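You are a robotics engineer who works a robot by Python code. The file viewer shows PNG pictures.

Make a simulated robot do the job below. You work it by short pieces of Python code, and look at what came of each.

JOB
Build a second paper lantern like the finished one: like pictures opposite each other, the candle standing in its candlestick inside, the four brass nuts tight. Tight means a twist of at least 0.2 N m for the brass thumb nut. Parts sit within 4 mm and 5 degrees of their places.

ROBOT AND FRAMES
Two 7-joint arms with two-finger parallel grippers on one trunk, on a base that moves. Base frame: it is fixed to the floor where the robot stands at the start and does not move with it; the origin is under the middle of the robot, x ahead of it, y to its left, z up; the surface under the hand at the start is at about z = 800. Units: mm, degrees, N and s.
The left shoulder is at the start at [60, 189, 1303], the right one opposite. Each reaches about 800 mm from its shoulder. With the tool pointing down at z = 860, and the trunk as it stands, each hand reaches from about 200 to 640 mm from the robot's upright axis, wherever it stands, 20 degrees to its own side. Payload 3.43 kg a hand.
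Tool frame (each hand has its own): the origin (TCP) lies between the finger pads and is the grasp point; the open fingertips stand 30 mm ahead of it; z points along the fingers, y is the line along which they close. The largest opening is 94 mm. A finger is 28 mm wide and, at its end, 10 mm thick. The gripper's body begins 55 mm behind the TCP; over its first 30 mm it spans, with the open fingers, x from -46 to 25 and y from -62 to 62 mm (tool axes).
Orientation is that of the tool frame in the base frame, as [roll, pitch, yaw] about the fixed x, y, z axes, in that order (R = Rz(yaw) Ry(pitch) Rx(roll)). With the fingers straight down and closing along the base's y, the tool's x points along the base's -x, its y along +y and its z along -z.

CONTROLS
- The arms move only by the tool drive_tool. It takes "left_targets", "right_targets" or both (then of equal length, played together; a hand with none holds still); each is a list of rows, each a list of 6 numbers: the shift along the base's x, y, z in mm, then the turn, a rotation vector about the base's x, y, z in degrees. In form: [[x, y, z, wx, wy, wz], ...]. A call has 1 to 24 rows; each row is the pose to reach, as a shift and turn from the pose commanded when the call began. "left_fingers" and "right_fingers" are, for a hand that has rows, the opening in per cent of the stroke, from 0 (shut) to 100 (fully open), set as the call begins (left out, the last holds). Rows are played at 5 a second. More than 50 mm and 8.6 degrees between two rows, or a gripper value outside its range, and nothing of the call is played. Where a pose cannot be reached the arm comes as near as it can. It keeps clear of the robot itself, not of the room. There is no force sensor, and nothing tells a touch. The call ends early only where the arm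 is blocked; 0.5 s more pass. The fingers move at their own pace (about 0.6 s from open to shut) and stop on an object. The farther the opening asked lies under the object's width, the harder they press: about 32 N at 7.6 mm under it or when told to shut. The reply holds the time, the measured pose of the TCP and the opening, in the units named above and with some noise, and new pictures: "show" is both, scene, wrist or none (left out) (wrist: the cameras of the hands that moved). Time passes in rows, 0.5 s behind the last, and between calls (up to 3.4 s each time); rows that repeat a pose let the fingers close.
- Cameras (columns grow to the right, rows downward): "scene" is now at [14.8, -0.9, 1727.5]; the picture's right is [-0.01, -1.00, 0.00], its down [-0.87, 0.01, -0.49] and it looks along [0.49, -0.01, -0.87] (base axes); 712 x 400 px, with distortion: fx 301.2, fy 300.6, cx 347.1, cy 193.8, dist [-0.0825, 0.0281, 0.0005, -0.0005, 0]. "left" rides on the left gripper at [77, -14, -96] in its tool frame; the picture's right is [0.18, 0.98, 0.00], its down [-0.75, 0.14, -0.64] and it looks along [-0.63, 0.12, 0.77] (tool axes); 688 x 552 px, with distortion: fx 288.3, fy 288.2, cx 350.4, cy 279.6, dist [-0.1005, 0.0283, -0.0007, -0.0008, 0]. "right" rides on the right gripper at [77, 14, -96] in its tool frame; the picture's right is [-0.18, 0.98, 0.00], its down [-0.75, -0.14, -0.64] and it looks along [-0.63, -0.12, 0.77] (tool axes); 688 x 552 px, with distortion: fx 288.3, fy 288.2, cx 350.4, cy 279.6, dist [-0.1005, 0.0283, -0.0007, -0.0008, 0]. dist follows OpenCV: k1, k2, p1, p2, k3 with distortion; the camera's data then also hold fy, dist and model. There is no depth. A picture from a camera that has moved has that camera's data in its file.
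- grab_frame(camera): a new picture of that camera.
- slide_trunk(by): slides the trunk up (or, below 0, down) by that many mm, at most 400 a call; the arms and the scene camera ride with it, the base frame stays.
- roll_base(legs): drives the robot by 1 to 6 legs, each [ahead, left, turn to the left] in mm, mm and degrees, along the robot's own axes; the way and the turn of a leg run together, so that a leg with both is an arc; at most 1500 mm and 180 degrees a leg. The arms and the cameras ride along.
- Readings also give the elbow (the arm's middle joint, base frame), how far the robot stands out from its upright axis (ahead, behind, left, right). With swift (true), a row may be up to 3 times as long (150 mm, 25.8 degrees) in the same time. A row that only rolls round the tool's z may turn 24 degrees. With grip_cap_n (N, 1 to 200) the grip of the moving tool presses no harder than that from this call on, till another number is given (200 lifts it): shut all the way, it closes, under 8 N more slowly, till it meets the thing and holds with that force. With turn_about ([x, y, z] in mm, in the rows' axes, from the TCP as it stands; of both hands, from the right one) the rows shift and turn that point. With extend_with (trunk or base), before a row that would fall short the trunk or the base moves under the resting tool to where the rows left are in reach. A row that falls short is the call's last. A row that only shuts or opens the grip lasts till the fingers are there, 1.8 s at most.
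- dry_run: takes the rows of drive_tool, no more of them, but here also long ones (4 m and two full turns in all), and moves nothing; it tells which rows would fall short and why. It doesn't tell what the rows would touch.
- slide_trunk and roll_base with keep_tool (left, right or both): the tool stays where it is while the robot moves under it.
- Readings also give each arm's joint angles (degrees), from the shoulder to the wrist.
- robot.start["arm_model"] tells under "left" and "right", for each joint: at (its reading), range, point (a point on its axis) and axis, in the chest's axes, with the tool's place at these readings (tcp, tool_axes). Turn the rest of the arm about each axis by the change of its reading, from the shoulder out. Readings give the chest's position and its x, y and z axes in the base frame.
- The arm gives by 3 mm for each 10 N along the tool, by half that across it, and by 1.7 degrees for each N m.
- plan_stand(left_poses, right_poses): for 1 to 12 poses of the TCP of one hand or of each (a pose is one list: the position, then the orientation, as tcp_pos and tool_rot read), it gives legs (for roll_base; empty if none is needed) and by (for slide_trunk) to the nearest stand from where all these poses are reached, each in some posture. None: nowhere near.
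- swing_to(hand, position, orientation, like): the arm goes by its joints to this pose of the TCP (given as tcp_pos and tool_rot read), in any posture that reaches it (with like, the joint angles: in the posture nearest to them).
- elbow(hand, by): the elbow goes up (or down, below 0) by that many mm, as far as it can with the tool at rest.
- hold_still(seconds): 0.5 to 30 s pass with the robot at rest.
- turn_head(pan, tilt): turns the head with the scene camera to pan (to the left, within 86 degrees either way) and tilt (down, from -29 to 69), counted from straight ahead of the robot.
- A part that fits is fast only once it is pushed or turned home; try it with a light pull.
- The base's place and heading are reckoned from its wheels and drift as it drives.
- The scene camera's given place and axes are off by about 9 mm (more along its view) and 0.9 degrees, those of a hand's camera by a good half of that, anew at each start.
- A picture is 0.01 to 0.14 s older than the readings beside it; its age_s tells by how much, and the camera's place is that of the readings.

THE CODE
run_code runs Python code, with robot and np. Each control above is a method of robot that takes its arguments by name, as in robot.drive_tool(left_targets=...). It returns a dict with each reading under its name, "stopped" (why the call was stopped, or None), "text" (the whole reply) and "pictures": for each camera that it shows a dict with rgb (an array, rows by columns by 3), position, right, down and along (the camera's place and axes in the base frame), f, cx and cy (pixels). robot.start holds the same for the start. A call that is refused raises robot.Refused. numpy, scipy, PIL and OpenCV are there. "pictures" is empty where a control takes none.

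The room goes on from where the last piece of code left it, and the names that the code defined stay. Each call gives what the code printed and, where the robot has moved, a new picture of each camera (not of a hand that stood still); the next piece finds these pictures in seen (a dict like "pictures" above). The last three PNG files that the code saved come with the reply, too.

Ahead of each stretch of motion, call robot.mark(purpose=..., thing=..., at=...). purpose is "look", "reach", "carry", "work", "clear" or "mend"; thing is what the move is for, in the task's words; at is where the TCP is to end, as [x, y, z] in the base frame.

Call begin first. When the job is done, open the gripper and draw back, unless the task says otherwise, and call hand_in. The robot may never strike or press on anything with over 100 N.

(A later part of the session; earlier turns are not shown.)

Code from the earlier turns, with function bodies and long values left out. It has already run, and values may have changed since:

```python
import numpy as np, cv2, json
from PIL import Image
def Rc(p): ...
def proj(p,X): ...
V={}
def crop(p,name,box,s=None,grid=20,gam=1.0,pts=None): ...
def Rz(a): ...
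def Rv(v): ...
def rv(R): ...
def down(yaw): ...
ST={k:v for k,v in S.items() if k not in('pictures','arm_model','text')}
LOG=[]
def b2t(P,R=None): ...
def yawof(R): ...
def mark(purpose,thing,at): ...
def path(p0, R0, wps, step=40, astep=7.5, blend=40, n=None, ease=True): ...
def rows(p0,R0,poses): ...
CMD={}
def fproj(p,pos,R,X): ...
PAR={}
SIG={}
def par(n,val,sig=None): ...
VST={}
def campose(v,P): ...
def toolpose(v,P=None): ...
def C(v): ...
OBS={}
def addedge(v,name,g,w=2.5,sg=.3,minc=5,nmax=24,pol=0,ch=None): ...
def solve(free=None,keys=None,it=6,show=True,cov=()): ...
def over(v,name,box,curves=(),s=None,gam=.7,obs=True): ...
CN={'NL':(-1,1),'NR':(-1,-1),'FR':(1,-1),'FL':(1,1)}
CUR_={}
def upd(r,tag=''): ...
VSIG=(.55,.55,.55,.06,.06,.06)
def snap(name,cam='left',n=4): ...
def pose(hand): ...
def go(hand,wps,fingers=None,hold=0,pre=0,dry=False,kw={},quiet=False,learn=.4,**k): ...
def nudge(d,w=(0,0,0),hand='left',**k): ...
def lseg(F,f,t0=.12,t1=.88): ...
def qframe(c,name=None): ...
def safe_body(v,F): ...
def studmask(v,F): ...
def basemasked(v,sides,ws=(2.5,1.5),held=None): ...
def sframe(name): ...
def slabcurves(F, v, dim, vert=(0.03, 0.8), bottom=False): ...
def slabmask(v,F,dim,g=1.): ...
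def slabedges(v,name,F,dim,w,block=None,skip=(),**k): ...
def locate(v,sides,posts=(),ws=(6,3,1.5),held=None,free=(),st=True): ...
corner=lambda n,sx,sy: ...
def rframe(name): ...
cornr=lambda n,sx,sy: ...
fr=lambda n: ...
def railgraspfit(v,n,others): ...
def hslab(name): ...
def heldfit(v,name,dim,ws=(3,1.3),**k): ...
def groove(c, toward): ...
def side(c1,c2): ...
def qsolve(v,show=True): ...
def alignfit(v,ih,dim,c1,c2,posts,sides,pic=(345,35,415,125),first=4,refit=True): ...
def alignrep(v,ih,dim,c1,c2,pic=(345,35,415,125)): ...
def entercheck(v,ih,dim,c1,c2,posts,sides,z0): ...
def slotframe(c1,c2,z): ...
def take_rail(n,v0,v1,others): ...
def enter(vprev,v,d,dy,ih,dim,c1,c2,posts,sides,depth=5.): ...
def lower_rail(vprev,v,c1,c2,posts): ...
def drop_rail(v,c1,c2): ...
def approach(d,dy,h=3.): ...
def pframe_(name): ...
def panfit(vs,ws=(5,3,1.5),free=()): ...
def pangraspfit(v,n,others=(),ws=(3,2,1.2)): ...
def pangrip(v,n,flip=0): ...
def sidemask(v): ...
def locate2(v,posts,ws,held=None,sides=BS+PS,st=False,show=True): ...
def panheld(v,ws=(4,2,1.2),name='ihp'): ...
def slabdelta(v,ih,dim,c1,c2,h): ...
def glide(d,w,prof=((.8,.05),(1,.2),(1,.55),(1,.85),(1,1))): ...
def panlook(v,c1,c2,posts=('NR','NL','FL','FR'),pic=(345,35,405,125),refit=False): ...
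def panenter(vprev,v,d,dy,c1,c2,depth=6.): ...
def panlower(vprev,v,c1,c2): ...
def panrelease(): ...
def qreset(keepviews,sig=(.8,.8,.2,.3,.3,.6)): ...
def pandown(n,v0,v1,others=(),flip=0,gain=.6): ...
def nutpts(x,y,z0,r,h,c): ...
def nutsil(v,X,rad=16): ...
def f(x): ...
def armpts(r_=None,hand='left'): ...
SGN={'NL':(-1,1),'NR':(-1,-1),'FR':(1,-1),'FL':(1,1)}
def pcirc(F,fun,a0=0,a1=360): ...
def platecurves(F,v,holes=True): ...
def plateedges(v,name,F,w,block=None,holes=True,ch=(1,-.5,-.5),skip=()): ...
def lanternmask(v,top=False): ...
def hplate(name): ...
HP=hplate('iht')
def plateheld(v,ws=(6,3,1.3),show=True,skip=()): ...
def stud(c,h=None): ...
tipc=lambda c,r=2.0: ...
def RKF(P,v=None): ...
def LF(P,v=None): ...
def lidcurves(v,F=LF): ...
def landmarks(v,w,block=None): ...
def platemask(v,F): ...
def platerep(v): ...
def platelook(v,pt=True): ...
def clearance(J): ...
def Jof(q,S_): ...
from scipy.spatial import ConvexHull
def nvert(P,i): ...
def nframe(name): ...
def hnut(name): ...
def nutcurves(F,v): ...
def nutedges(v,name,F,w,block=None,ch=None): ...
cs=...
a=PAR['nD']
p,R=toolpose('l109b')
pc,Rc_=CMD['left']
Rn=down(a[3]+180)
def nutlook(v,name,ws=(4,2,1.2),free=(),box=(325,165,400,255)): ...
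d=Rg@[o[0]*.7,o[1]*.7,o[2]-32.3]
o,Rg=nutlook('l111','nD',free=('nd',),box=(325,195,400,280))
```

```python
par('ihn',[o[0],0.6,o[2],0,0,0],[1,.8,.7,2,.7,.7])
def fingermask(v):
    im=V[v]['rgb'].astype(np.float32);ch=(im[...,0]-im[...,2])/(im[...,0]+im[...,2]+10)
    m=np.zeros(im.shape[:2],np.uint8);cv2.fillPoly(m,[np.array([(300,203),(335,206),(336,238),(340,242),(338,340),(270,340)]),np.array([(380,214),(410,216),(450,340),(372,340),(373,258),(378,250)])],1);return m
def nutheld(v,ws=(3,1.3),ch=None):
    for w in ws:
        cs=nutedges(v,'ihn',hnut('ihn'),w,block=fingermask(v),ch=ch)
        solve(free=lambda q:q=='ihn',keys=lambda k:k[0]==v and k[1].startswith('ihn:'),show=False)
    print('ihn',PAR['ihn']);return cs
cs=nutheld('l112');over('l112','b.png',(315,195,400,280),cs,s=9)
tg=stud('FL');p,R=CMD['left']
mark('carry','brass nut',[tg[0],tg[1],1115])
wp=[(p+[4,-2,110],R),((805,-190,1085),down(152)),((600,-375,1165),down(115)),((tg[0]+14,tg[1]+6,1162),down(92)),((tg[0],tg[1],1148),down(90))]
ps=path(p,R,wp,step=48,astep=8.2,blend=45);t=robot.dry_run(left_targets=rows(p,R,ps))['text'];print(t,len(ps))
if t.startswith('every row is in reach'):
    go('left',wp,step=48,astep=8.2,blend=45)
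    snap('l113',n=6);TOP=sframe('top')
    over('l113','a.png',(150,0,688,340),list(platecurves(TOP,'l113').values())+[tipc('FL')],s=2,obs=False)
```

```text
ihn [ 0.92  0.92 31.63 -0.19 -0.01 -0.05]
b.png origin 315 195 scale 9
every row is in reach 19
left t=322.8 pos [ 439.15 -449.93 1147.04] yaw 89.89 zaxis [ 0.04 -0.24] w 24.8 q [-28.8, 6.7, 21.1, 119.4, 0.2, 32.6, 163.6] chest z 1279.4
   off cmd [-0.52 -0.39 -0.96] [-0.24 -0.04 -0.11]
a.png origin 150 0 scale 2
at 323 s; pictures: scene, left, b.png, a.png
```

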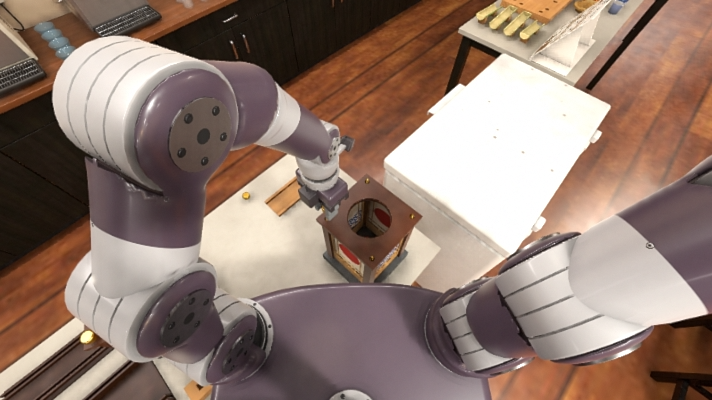

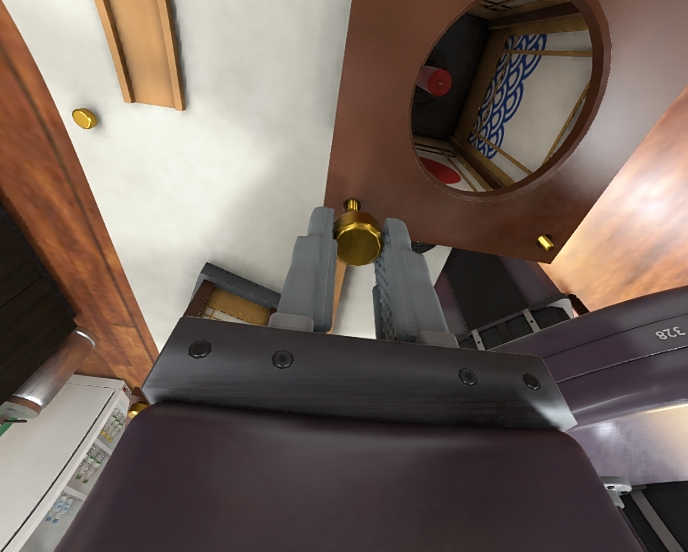

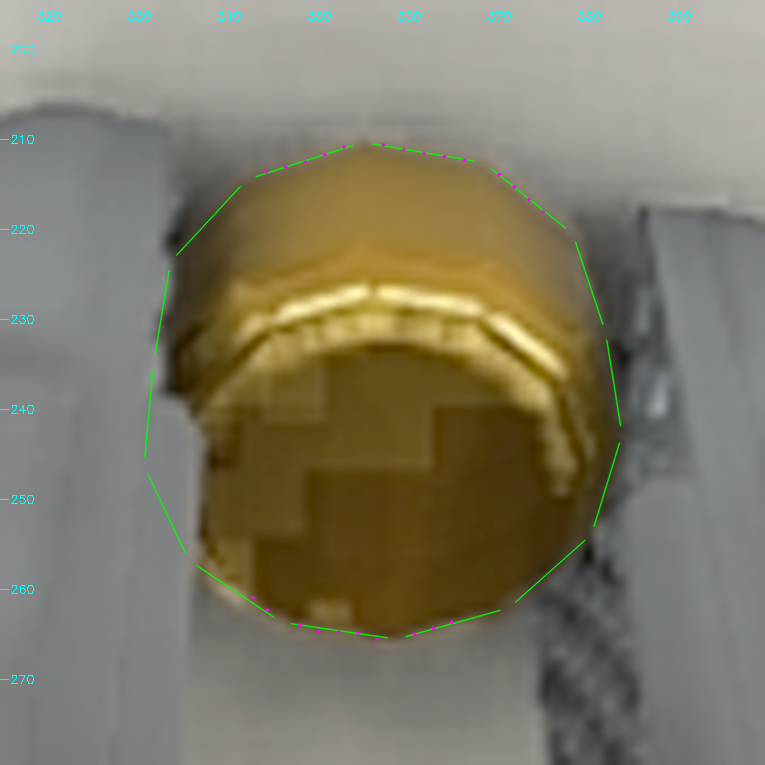

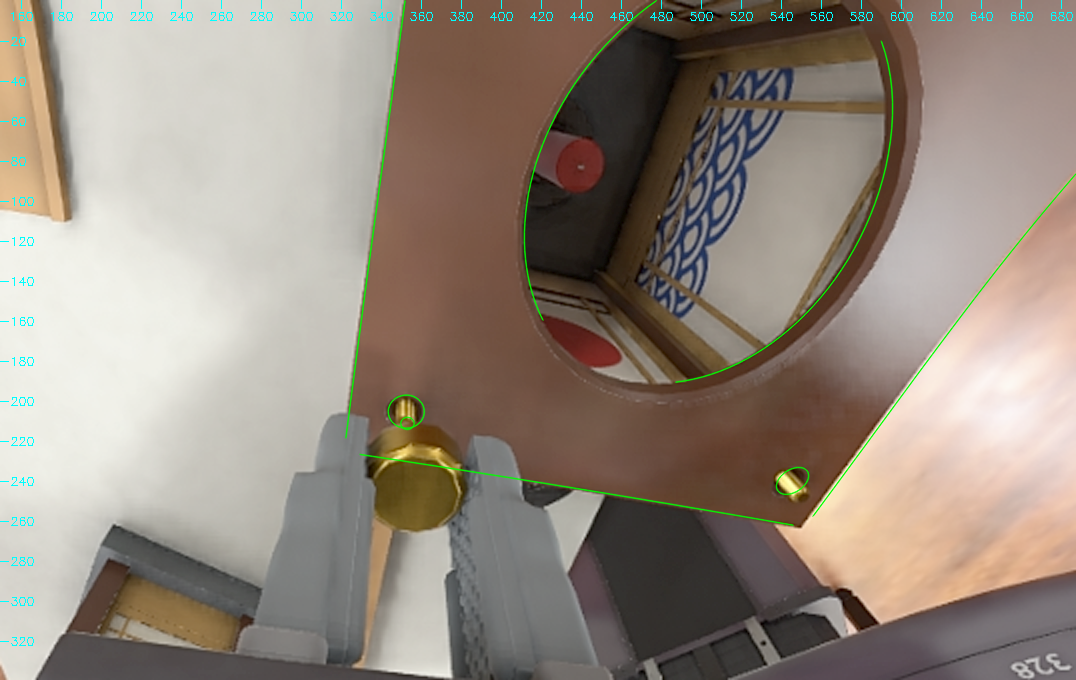

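```python
def nutmask(v,F,g=1.5):
    o,R=F(PAR,v);X=np.array([o+R@(nvert(PAR,i)*[1+g/13,1+g/13,1]) for i in range(36)]);m=np.zeros(V[v]['rgb'].shape[:2],np.uint8)
    q=C(v);c=(X-q['position'])@Rc(q)
    if (c[:,2]>.45*np.linalg.norm(c,axis=1)).all(): cv2.fillConvexPoly(m,cv2.convexHull(proj(q,X).round().astype(np.int32)),1)
    return m
ON={}   # nuts that sit on studs: corner -> parameter name
def toplook(v,ws=(5,2.5,1.3),heldnut=True,free=(),show=True):
    blk=fingermask(v) if heldnut else np.zeros(V[v]['rgb'].shape[:2],np.uint8)
    if heldnut: blk|=nutmask(v,hnut('ihn'))
    for w in ws:
        b=blk.copy()
        for c,n in ON.items(): b|=nutmask(v,nframe(n))
        cs=plateedges(v,'top',TOP,w,block=b,holes=False,ch=None)
        solve(free=lambda q:q=='v_'+v or q in free,keys=lambda k:k[0]==v and k[1][:4]=='top:',show=show and w==ws[-1])
    return cs
for v in('l108',):
    for w in(3,1.3):
        landmarks(v,w,platemask(v,TOP));plateedges(v,'top',TOP,w,holes=False,ch=None)
        solve(free=lambda q:q in('v_'+v,'top'),keys=lambda k:k[0]==v,show=w<2,cov=['top'] if w<2 else [])
cs=toplook('l113')
def hole(c): o,R=TOP(PAR);return o+R@np.r_[np.array(SGN[c])*PAR['tpd'][1],0]
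for c in CN: par('s'+c,hole(c)[:2],[.6,.6])
par('sr',[2.9,9.8],[.3,.5])
def studcurves(v,c):
    cam=campose(v,PAR)[0];d=PAR['s'+c]-cam[:2];d/=np.linalg.norm(d);n=np.array([-d[1],d[0]]);out={}
    for s in(-1,1): out['e%d'%s]=(lambda s:lambda P,t,v=None:np.c_[np.outer(np.ones(len(t)),P['s'+c]+s*n*P['sr'][0]),P['top'][2]+.5+(P['sr'][1]-2)*t])(s)
    return out
def studfit(v,c,blk=None):
    keep=V[v]['mask']
    if blk is not None: V[v]['mask']=keep|blk
    cs=studcurves(v,c)
    for k,g in cs.items(): addedge(v,'s'+c+k,g,w=1.5,minc=3,nmax=6,ch=(.3,1,-1))
    V[v]['mask']=keep;return list(cs.values())
c2_=studfit('l113','FL',nutmask('l113',hnut('ihn'),.3))+studfit('l113','NL')+studfit('l108','FR')
solve(free=lambda q:q in('sFL','sNL','sFR','sr'),keys=lambda k:k[1][0]=='s' and k[0] in('l113','l108'),cov=['sFL','sNL','sFR','sr'])
print({c:hole(c).round(2) for c in CN})
cs2=nutheld('l113')
o,R=hnut('ihn')(PAR,'l113');print('nut bottom',o,'off stud',o[:2]-PAR['sFL'],'tilt',np.degrees(R[:2,2]))
over('l113','a.png',(325,185,395,275),c2_[:2]+cs2+[platecurves(TOP,'l113')['hFL']],s=11)
over('l113','b.png',(520,220,570,270),c2_[2:4]+[platecurves(TOP,'l113')['hNL']],s=14)
```

```text
l108 199 mad 0.10 [ 0.15  0.22  0.13  0.05 -0.07  0.04] []
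top [ 370.58 -518.61 1079.48   -0.      0.09   -0.06] +- [0.27 0.18 0.3  0.07 0.07 0.06]
l113 82 mad 0.38 [ 0.39 -0.93  0.85 -0.03  0.03 -0.  ] []
l113 13 mad 0.15 [ 0.39 -0.93  0.85 -0.03  0.03 -0.  ] []
l108 6 mad 0.15 [ 0.15  0.22  0.13  0.05 -0.07  0.04] []
sFL [ 440.34 -448.95] +- [0.14 0.58]
sNL [ 300.33 -448.94] +- [0.53 0.28]
sFR [ 440.32 -589.17] +- [0.47 0.38]
sr [2.75 9.8 ] +- [0.05 0.5 ]
{'NL': array([ 300.6 , -448.49, 1079.58]), 'NR': array([ 300.45, -588.59, 1079.58]), 'FR': array([ 440.56, -588.73, 1079.37]), 'FL': array([ 440.7 , -448.63, 1079.37])}
ihn [ 1.49  0.43 30.65 -0.7  -0.23 -0.08]
nut bottom [ 438.95 -451.74 1116.9 ] off stud [-1.39 -2.78] tilt [0.19 0.16]
a.png origin 325 185 scale 11
b.png origin 520 220 scale 14
at 323 s; pictures: a.png, b.png
```

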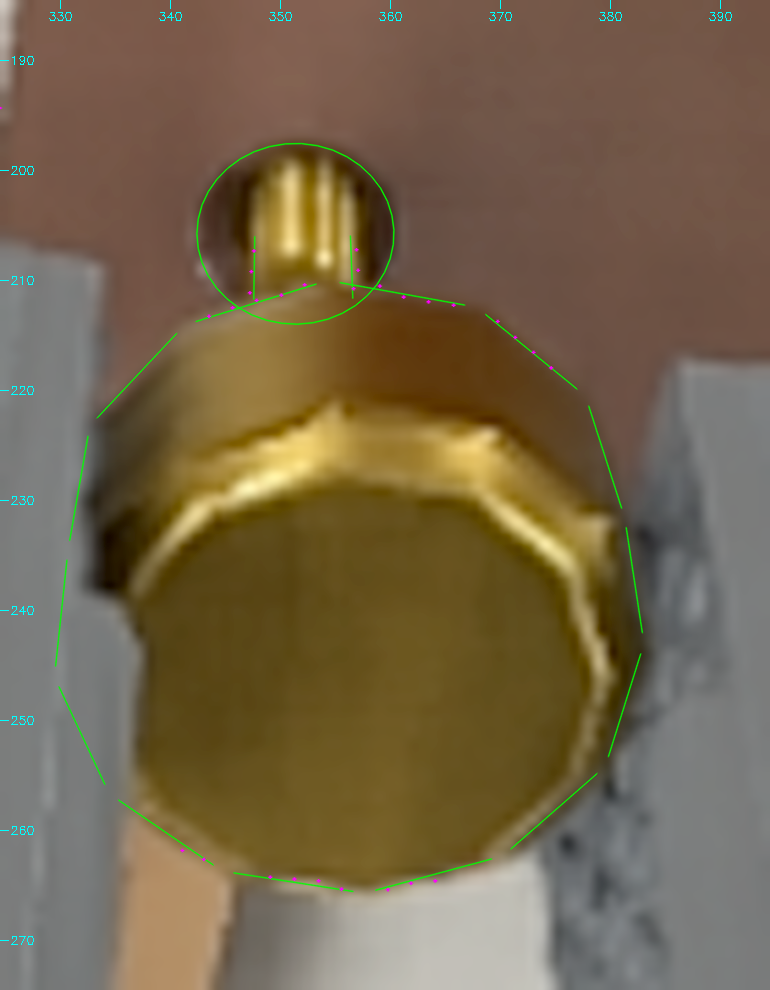

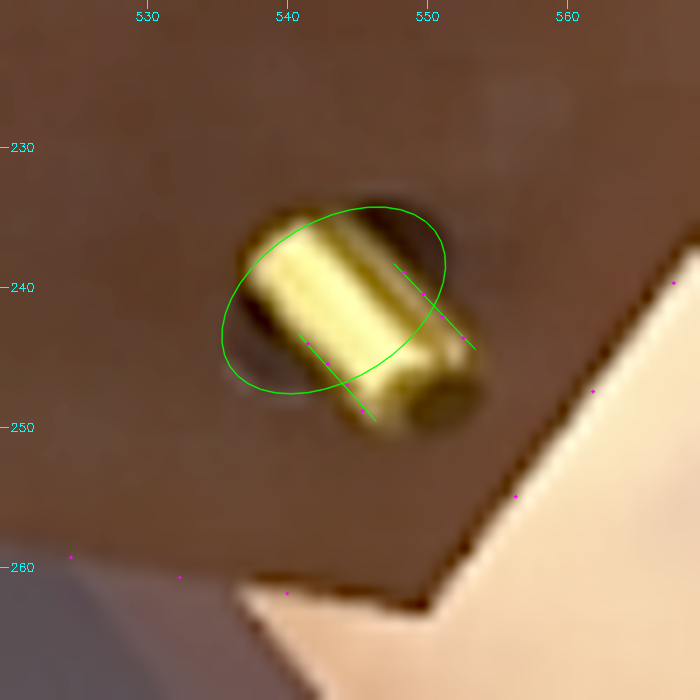

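```python
par('ihn',[.9,.7,31.45,0,0,0],[.5,.3,.2,1,.3,.3]);nutheld('l113')
def nutoff(v,c):
    o,R=hnut('ihn')(PAR,v);e=np.r_[o[:2]-PAR['s'+c],o[2]-PAR['top'][2]];print('nut off stud',e[:2],'above plate',e[2].round(2),'tilt',np.degrees(R[:2,2]));return e
e=nutoff('l113','FL')
glide(np.array([-.7*e[0],-.7*e[1],-e[2]+9.8+2.5]),np.zeros(3),((.8,.2),(1,.55),(1,.85),(1,1)))
snap('l114',n=6);cs=toplook('l114');e=nutoff('l114','FL')
over('l114','a.png',(300,0,688,340),cs,s=3)
```

```text
ihn [ 1.14  0.53 31.29 -0.61 -0.09 -0.09]
nut off stud [-1.48 -2.44] above plate 36.79 tilt [0.05 0.15]
l114 78 mad 0.45 [-0.22 -1.18  1.14 -0.06  0.05 -0.01] [('top:cn', 0.8)]
nut off stud [-0.61  0.31] above plate 12.51 tilt [-0.01  0.14]
a.png origin 300 0 scale 3
at 324 s; pictures: scene, left, a.png
```

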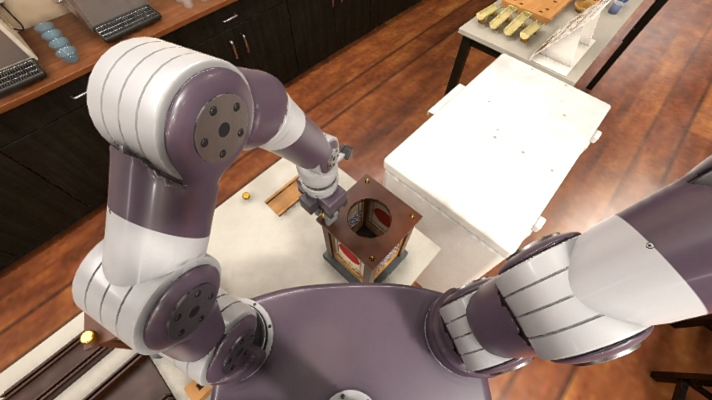

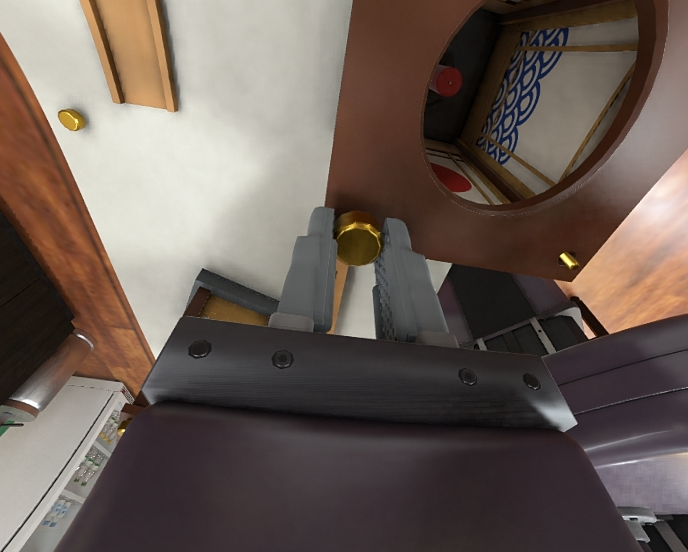

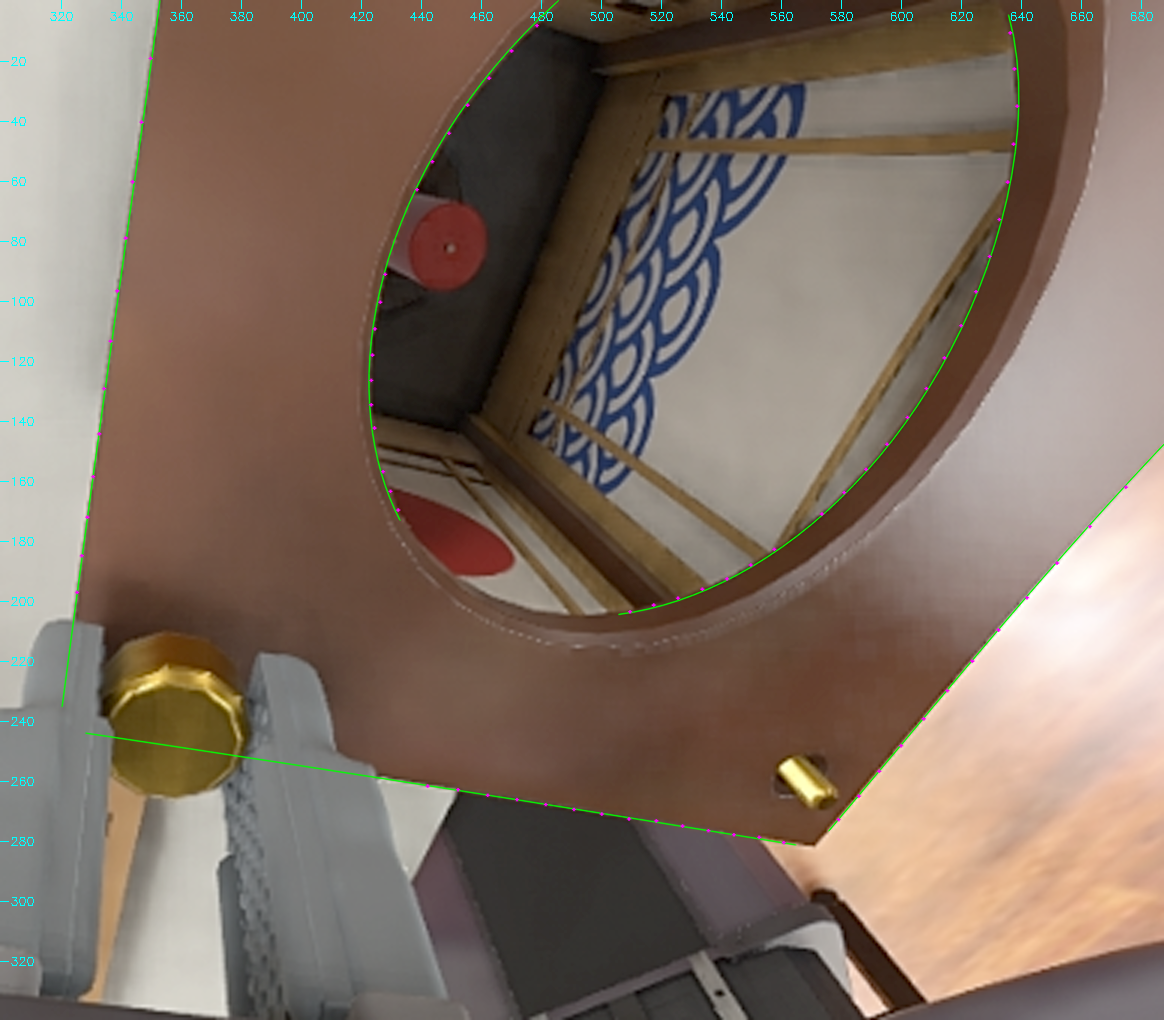

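```python
par('tph',[50.2,2.,50.2,10.],[.7,2,.7,2]);SIG['tpd'][:]=[.5,.05,.5,.3,1.]
def platecurves(F,v,holes=True):
    o,R=F(PAR,v);c=R.T@(campose(v,PAR)[0]-o);out={};ks=list(SGN);D=PAR['tpd']
    for i,k in enumerate(ks):
        k2=ks[(i+1)%4];nrm=(np.array(SGN[k])+SGN[k2])/2;z=1 if c[:2]@nrm>D[0] else 0
        out['e'+k+k2]=lseg(F,lambda P,k=k,k2=k2,z=z:(np.r_[np.array(SGN[k])*P['tpd'][0],-z*P['tpd'][4]],np.r_[np.array(SGN[k2])*P['tpd'][0],-z*P['tpd'][4]]),.03,.97)
        if holes: out['h'+k]=pcirc(F,lambda P,k=k:(np.r_[np.array(SGN[k])*P['tpd'][1],0],P['tpd'][3]))
    az=np.degrees(np.arctan2(c[1],c[0]))
    out['cn']=pcirc(F,lambda P:([0,0,-P['tph'][1]],P['tph'][0]),az-25,az+25)
    out['cf']=pcirc(F,lambda P:([0,0,-P['tph'][3]],P['tph'][2]),az+100,az+260)
    return out
for it in range(2):
    for v in('l113','l114'): toplook(v,ws=(2,),show=False)
    plateedges('l108','top',TOP,2,holes=True,ch=None);plateedges('l103','iht',HP,2,holes=True,ch=None)
    solve(free=lambda q:q in('tph','tpd','top','iht','v_l108','v_l113','v_l114'),keys=lambda k:(k[0] in('l108','l113','l114') and (k[1][:4]=='top:' or k[1][0]=='L')) or (k[0]=='l103' and k[1][:3]=='iht'),show=it==1,cov=['tph','tpd','top'] if it else [])
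for c in CN: par('s'+c,hole(c)[:2],[.6,.6])
solve(free=lambda q:q in('sFL','sNL','sFR','sr'),keys=lambda k:k[1][0]=='s' and k[0] in('l113','l108'),show=False,cov=['sFL','sNL','sFR','sr']);print({c:hole(c).round(2) for c in CN})
e=nutoff('l113','FL');e=nutoff('l114','FL')
```

```text
l108 231 mad 0.10 [ 0.02  0.43 -0.11  0.05 -0.1   0.04] []
l113 85 mad 0.10 [ 0.54 -0.72  0.53 -0.02 -0.01 -0.01] []
l114 79 mad 0.13 [ 0.01 -1.09  0.78 -0.01  0.04 -0.01] []
l103 101 mad 0.11 [0. 0. 0. 0. 0. 0.] []
tph [49.77  2.1  49.91  9.79] +- [0.18 0.64 0.18 0.23]
tpd [87.99 70.06 50.4   5.68 10.  ] +- [0.07 0.05 0.5  0.03 1.  ]
top [ 370.67 -518.56 1078.96   -0.01    0.03   -0.05] +- [0.22 0.16 0.27 0.06 0.06 0.04]
sFL [ 440.55 -448.86] +- [0.14 0.58]
sNL [ 300.5 -448.7] +- [0.53 0.28]
sFR [ 440.42 -589.14] +- [0.47 0.38]
sr [2.75 9.8 ] +- [0.05 0.5 ]
{'NL': array([ 300.67, -448.43, 1078.99]), 'NR': array([ 300.54, -588.56, 1079.  ]), 'FR': array([ 440.67, -588.69, 1078.94]), 'FL': array([ 440.8 , -448.56, 1078.93])}
nut off stud [-1.52 -2.32] above plate 36.98 tilt [0.01 0.14]
nut off stud [-0.59  0.34] above plate 12.66 tilt [-0.03  0.09]
at 324 s; pictures: none, as the robot has not moved
```

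```python
mark('work','brass nut',[*PAR['sFL'],1111])
h0=e[2]
glide(np.array([.35,-.2,-6.5]),np.zeros(3),((1,.3),(1,.65),(1,1)))
snap('l115',n=6);cs=toplook('l115');e=nutoff('l115','FL');print('short',e[2]-(h0-6.5),ST['left_width'])
keep=PAR['ihn'].copy();cs2=nutheld('l115');over('l115','a.png',(315,185,400,280),cs2,s=9)
```

```text
l115 79 mad 0.16 [ 0.12 -1.33 -0.75  0.02  0.02 -0.  ] [('top:eFRFL', -0.8)]
nut off stud [ 0.02 -0.12] above plate 10.15 tilt [-0.1   0.34]
short 3.988952539445563 24.8
ihn [ 1.31  0.69 31.17 -0.24 -0.03 -0.21]
a.png origin 315 185 scale 9
at 325 s; pictures: scene, a.png
```

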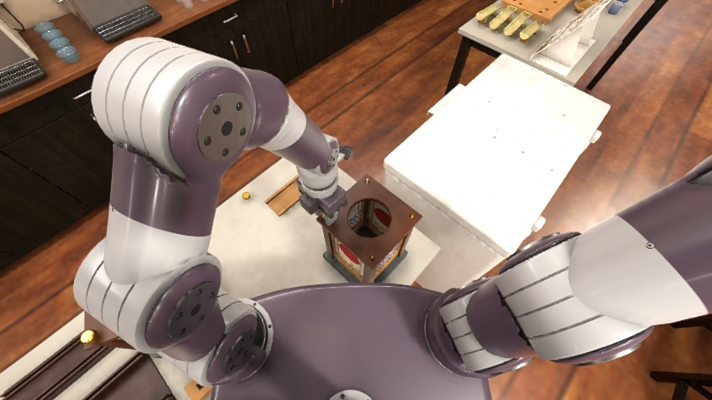

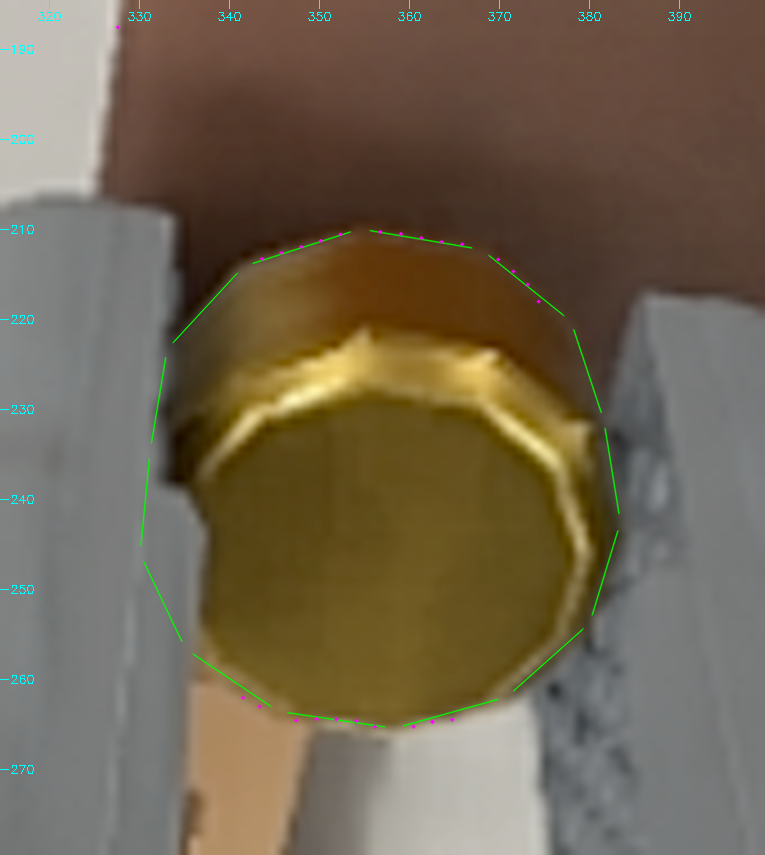

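```python
def spin(ang,off=None,dz=0,step=24,fingers=None,kw={},ease=True,shift=(0,0)):
    # turn about the vertical through the tool-frame point off (None: the TCP); ang>0 is anticlockwise from above
    p,R=CMD['left'];n=int(np.ceil(abs(ang)/step-1e-6))+(1 if ease else 0);w=np.ones(n)
    if ease and n>=3: w[0]=.55;w[-1]=.45
    f=np.cumsum(w)/w.sum();ax=-R[:,2];c=np.zeros(3) if off is None else R@np.r_[off[:2],0]
    ps=[(p+c-Rv(ax*ang*t)@c+np.r_[np.array(shift)*t,dz*t],Rv(ax*ang*t)@R) for t in f]
    a={'left_targets':rows(p,R,ps)}
    if fingers is not None: a['left_fingers']=float(fingers)
    r_=robot.drive_tool(**a,**kw);upd(r_,'spin');CMD['left']=ps[-1]
    pp,RR=pose('left');print('t',ST['time_s'],'stopped',r_['stopped'],'q7',ST['left_joint angles'][6],'w',ST['left_width'],'off cmd',pp-ps[-1][0],rv(RR@ps[-1][1].T));return r_
try: spin(-120,PAR['ihn'],step=16)
except robot.Refused as ex: print('refused',ex)
```

```text
t 327.3 stopped None q7 44.4 w 24.8 off cmd [-2.16 -0.53  3.22] [-0.07 -0.21  0.1 ]
at 327 s; pictures: scene, left
```

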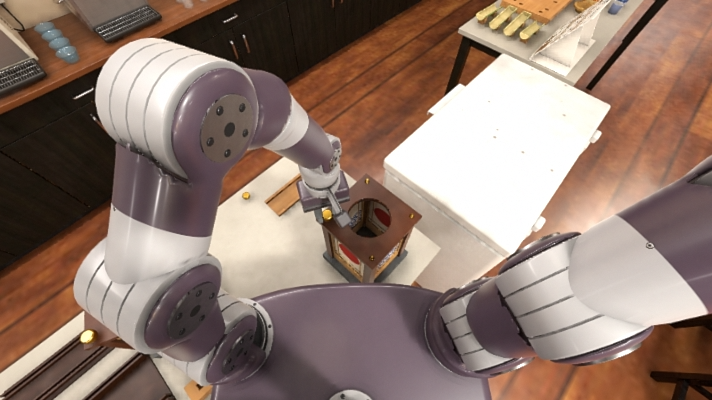

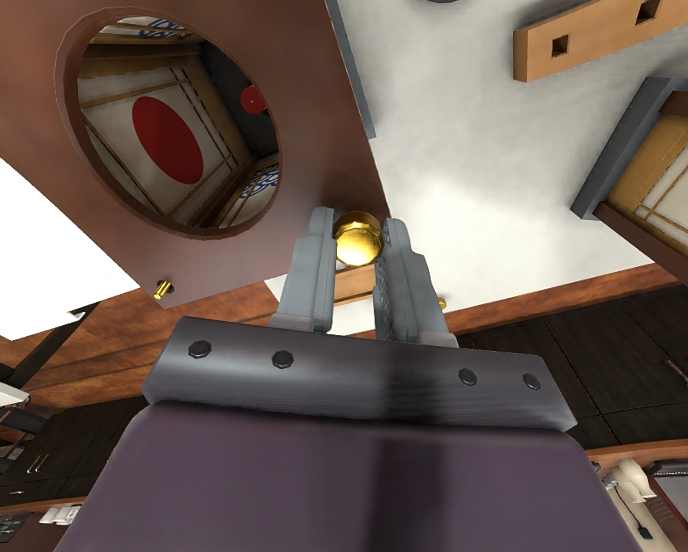

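```python
snap('l116',n=6);cs=toplook('l116');cs2=nutheld('l116');e=nutoff('l116','FL')
for v in('l115','l116'):
    print(v,toolpose(v)[0],PAR['v_'+v])
print(CMD['left'][0],pose('left')[0])
over('l116','a.png',(0,0,440,320),cs+cs2,s=3)
```

```text
l116 84 mad 0.20 [1.82 0.49 1.16 0.05 0.01 0.09] []
ihn [ 1.19  0.77 31.56  0.27  0.    0.04]
nut off stud [-1.22 -0.84] above plate 10.28 tilt [-0.16  0.1 ]
l115 [ 441.  -447.6 1120.4] [ 0.12 -1.33 -0.75  0.02  0.02 -0.  ]
l116 [ 439.87 -450.9  1120.81] [1.82 0.49 1.16 0.05 0.01 0.09]
[ 440.95 -450.74 1116.63] [ 438.78 -451.27 1119.86]
a.png origin 0 0 scale 3
at 327 s; pictures: a.png
```

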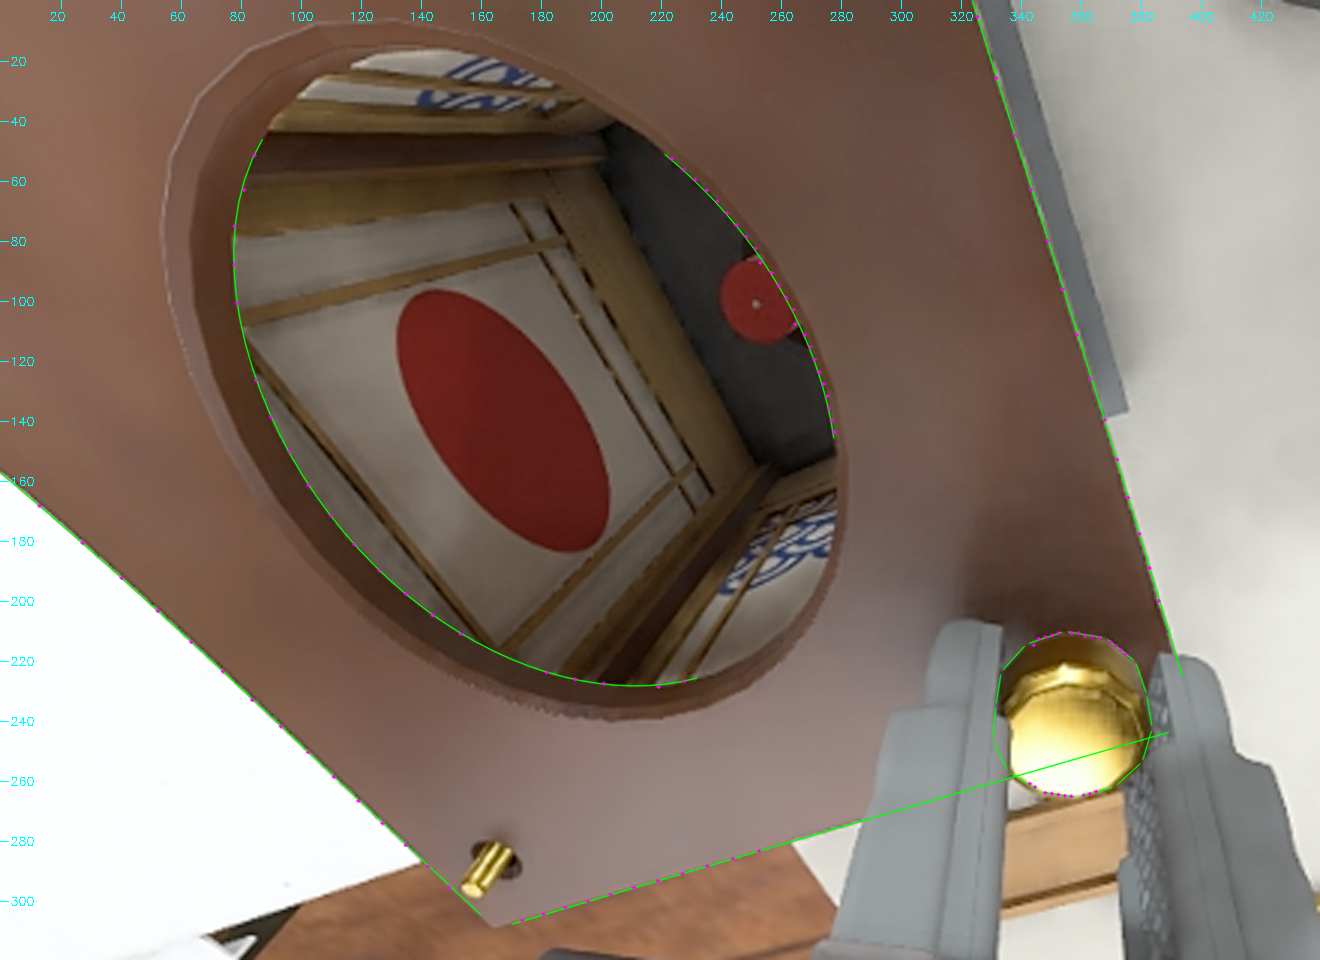

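```python
for v in('l116',):
    V[v+'x']=V[v];VST[v+'x']=VST[v];par('v_'+v+'x',np.zeros(6),VSIG)
    vx=v+'x'
    for w in(4,2,1.3):
        blk=platemask(v,TOP);c_=landmarks(vx,w,blk)
        keep=V[v]['mask'];V[v]['mask']=keep|blk;addedge(vx,'bFLNL',CUR_['bFLNL'],w=w,minc=4);V[v]['mask']=keep
        solve(free=lambda q:q=='v_'+vx,keys=lambda k:k[0]==vx,show=w<2,cov=['v_'+vx] if w<2 else [])
    print([(k[1],len(OBS[k][2])) for k in OBS if k[0]==vx])
    over(vx,'a.png',(300,0,688,240),c_+[CUR_['bFLNL']],s=3)
print([(v,round(yawof(toolpose(v)[1])),PAR['v_'+v][:3].round(1).tolist()) for v in V if v[0]=='l' and v[1:].isdigit() and int(v[1:])>=100])
for t,r_ in LOG[-4:]: print(r_['time_s'],b2t(np.array(r_['left_tcp_pos'])).round(1),r_['left_joint angles'],r_['chest position'])
```

```text
l116x 51 mad 0.15 [ 0.14  0.36  0.32  0.03 -0.01  0.05] []
v_l116x [ 0.14  0.36  0.32  0.03 -0.01  0.05] +- [0.33 0.28 0.35 0.05 0.05 0.05]
[('Lrk0', 3), ('Lrk1', 10), ('Lrk2', 20), ('bFLNL', 18)]
a.png origin 300 0 scale 3
[('l100', -2, [0.0, -0.0, 0.3]), ('l101', -2, [0.6, 0.4, -0.6]), ('l102', -2, [0.7, 1.0, -1.1]), ('l103', -2, [0.0, 0.0, 0.0]), ('l104', 0, [-0.0, 0.0, -0.2]), ('l105', 0, [0.1, 0.5, 0.2]), ('l106', 0, [0.9, -0.2, 0.4]), ('l107', 0, [0.0, 0.1, 0.6]), ('l108', 0, [0.0, 0.4, -0.1]), ('l109', 158, [0.0, 0.0, 0.0]), ('l110', 174, [1.1, 1.0, 0.8]), ('l111', 174, [1.6, 0.9, -0.4]), ('l112', 174, [0.0, 0.0, 0.0]), ('l113', 90, [0.5, -0.7, 0.5]), ('l114', 90, [0.0, -1.1, 0.8]), ('l115', 90, [0.1, -1.3, -0.8]), ('l116', -30, [1.8, 0.5, 1.2])]
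322.8 [ 438.7 -450.2 1147.6] [-28.8, 6.7, 21.1, 119.4, 0.2, 32.6, 163.6] [232.5, -205.5, 1279.4]
324.1 [ 440.7 -445.9 1121.5] [-28.4, 8.9, 23.6, 119.6, 0.2, 27.7, 163.2] [232.5, -205.7, 1279.4]
325.0 [ 440.4 -447.  1120.1] [-28.3, 9.4, 23.9, 119.4, 0.3, 27.0, 163.0] [233.7, -204.8, 1278.1]
327.3 [ 439.2 -450.1 1120.2] [-28.8, 9.4, 24.5, 118.3, -0.4, 27.7, 44.4] [233.8, -205.0, 1277.8]
at 327 s; pictures: a.png
```

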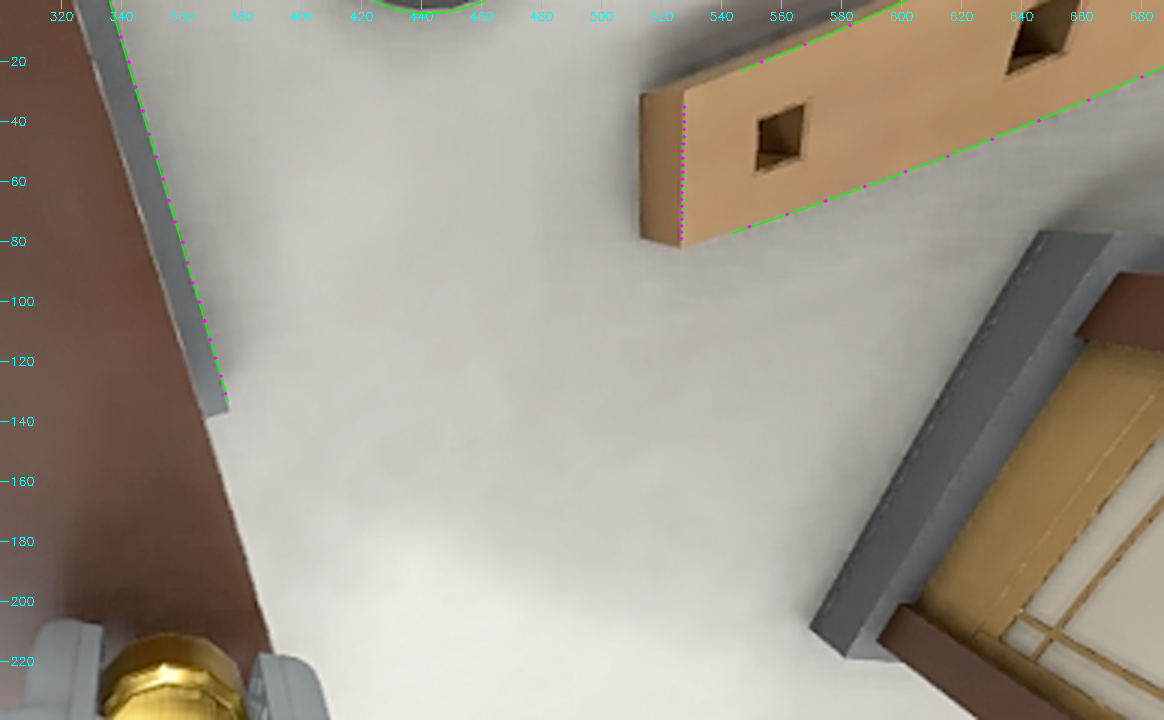

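```python
spin(-208,PAR['ihn'],step=20,shift=(.8,.3))
snap('l117',n=6);cs=toplook('l117');cs2=nutheld('l117');e=nutoff('l117','FL')
print(toolpose('l117')[0],PAR['v_l117'],pose('left')[0])
over('l117','a.png',(250,0,688,340),cs+cs2,s=3)
```

```text
t 330.0 stopped None q7 -164.8 w 24.8 off cmd [-1.06  1.27  3.13] [-0.06  0.06  0.31]
l117 77 mad 0.16 [ 0.57 -1.5  -0.04 -0.01  0.02  0.03] []
ihn [ 1.12  0.51 31.13 -0.5  -0.02 -0.23]
nut off stud [-0.25 -0.29] above plate 9.23 tilt [0.2  0.01]
[ 440.16 -447.84 1119.32] [ 0.57 -1.5  -0.04 -0.01  0.02  0.03] [ 440.06 -446.5  1119.76]
a.png origin 250 0 scale 3
at 330 s; pictures: scene, left, a.png
```

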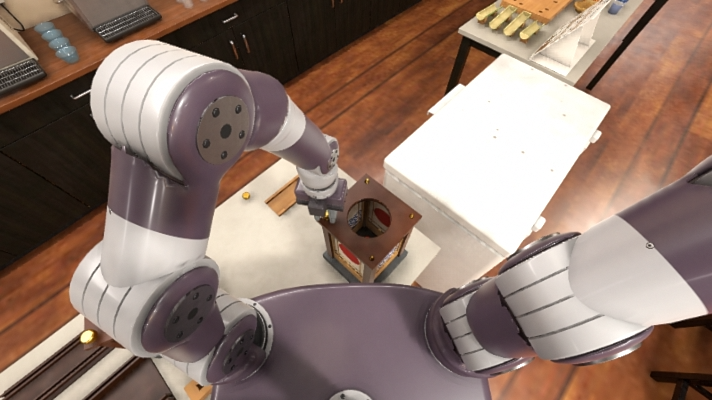

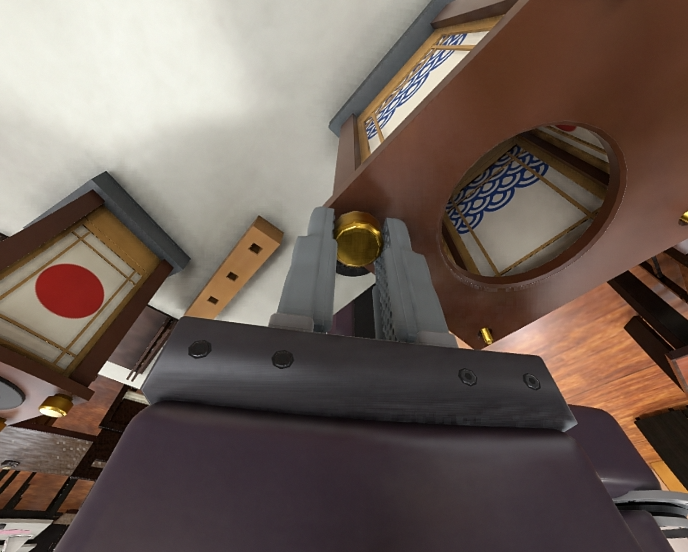

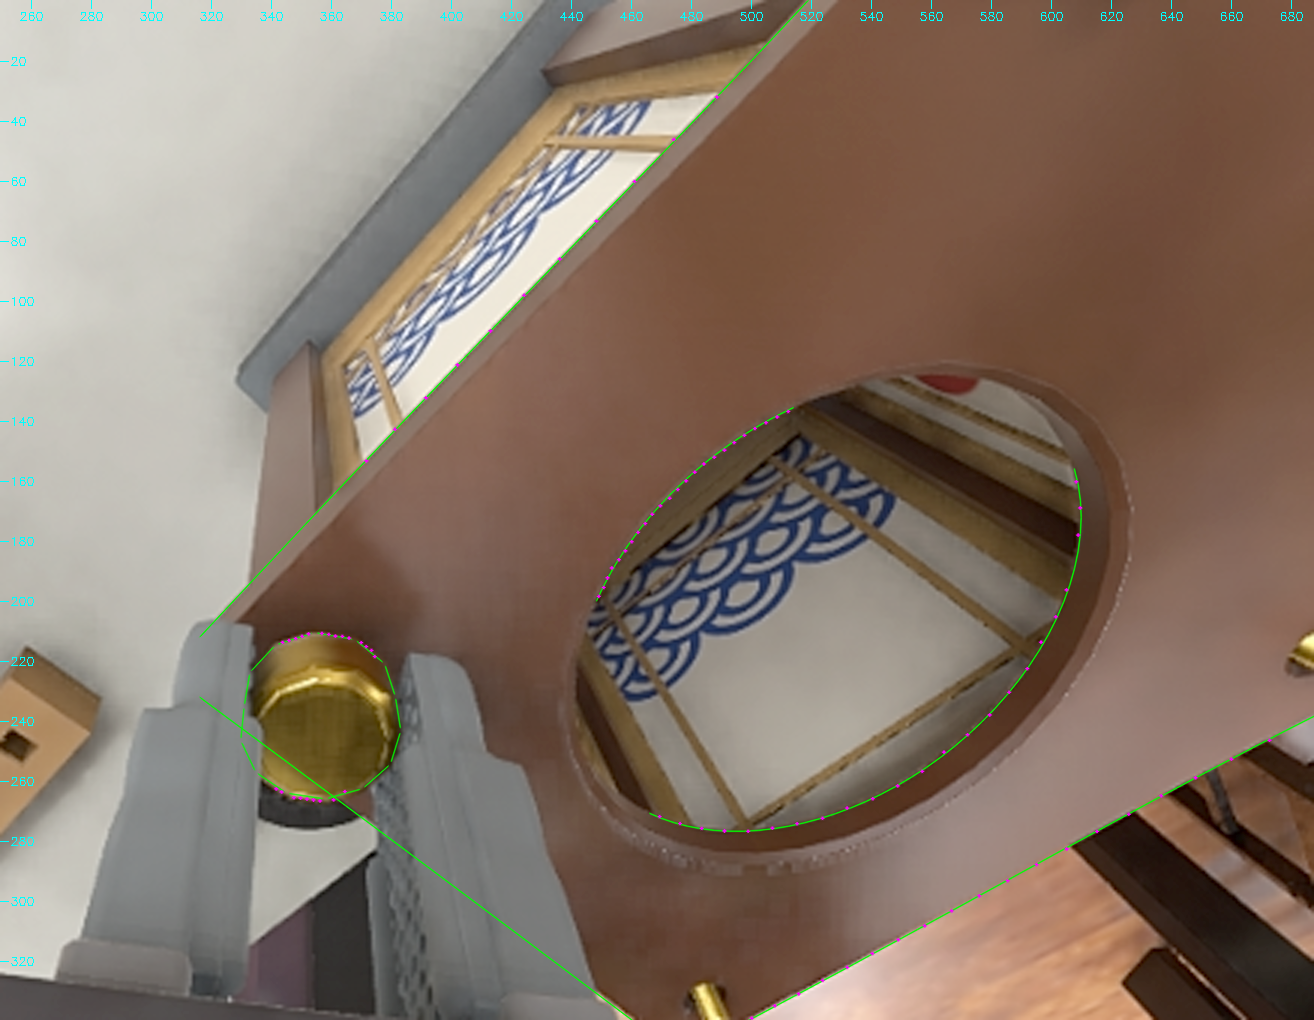

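```python
zr=pose('left')[0][2]
nudge([0,0,5.5],n=2,quiet=True)
snap('l118',n=6);cs=toplook('l118');cs2=nutheld('l118');e=nutoff('l118','FL')
print(toolpose('l118')[0],PAR['v_l118'],pose('left')[0],CMD['left'][0])
over('l118','a.png',(250,0,688,340),cs+cs2,s=3)
a=V['l117']['rgb'].astype(float);b=V['l118']['rgb'].astype(float);Image.fromarray(np.clip(128+3*(b-a),0,255).astype(np.uint8)).resize((1376,1104)).save('b.png')
```

```text
l118 76 mad 0.22 [ 0.08 -0.11 -1.65  0.04 -0.01  0.02] []
ihn [ 1.13  0.55 31.03 -0.59 -0.05 -0.29]
nut off stud [ 0.22 -0.89] above plate 11.07 tilt [ 0.28 -0.3 ]
[ 440.68 -448.55 1121.07] [ 0.08 -0.11 -1.65  0.04 -0.01  0.02] [ 440.8  -448.32 1121.99] [ 441.12 -447.76 1122.13]
a.png origin 250 0 scale 3
at 331 s; pictures: scene, a.png, b.png
```

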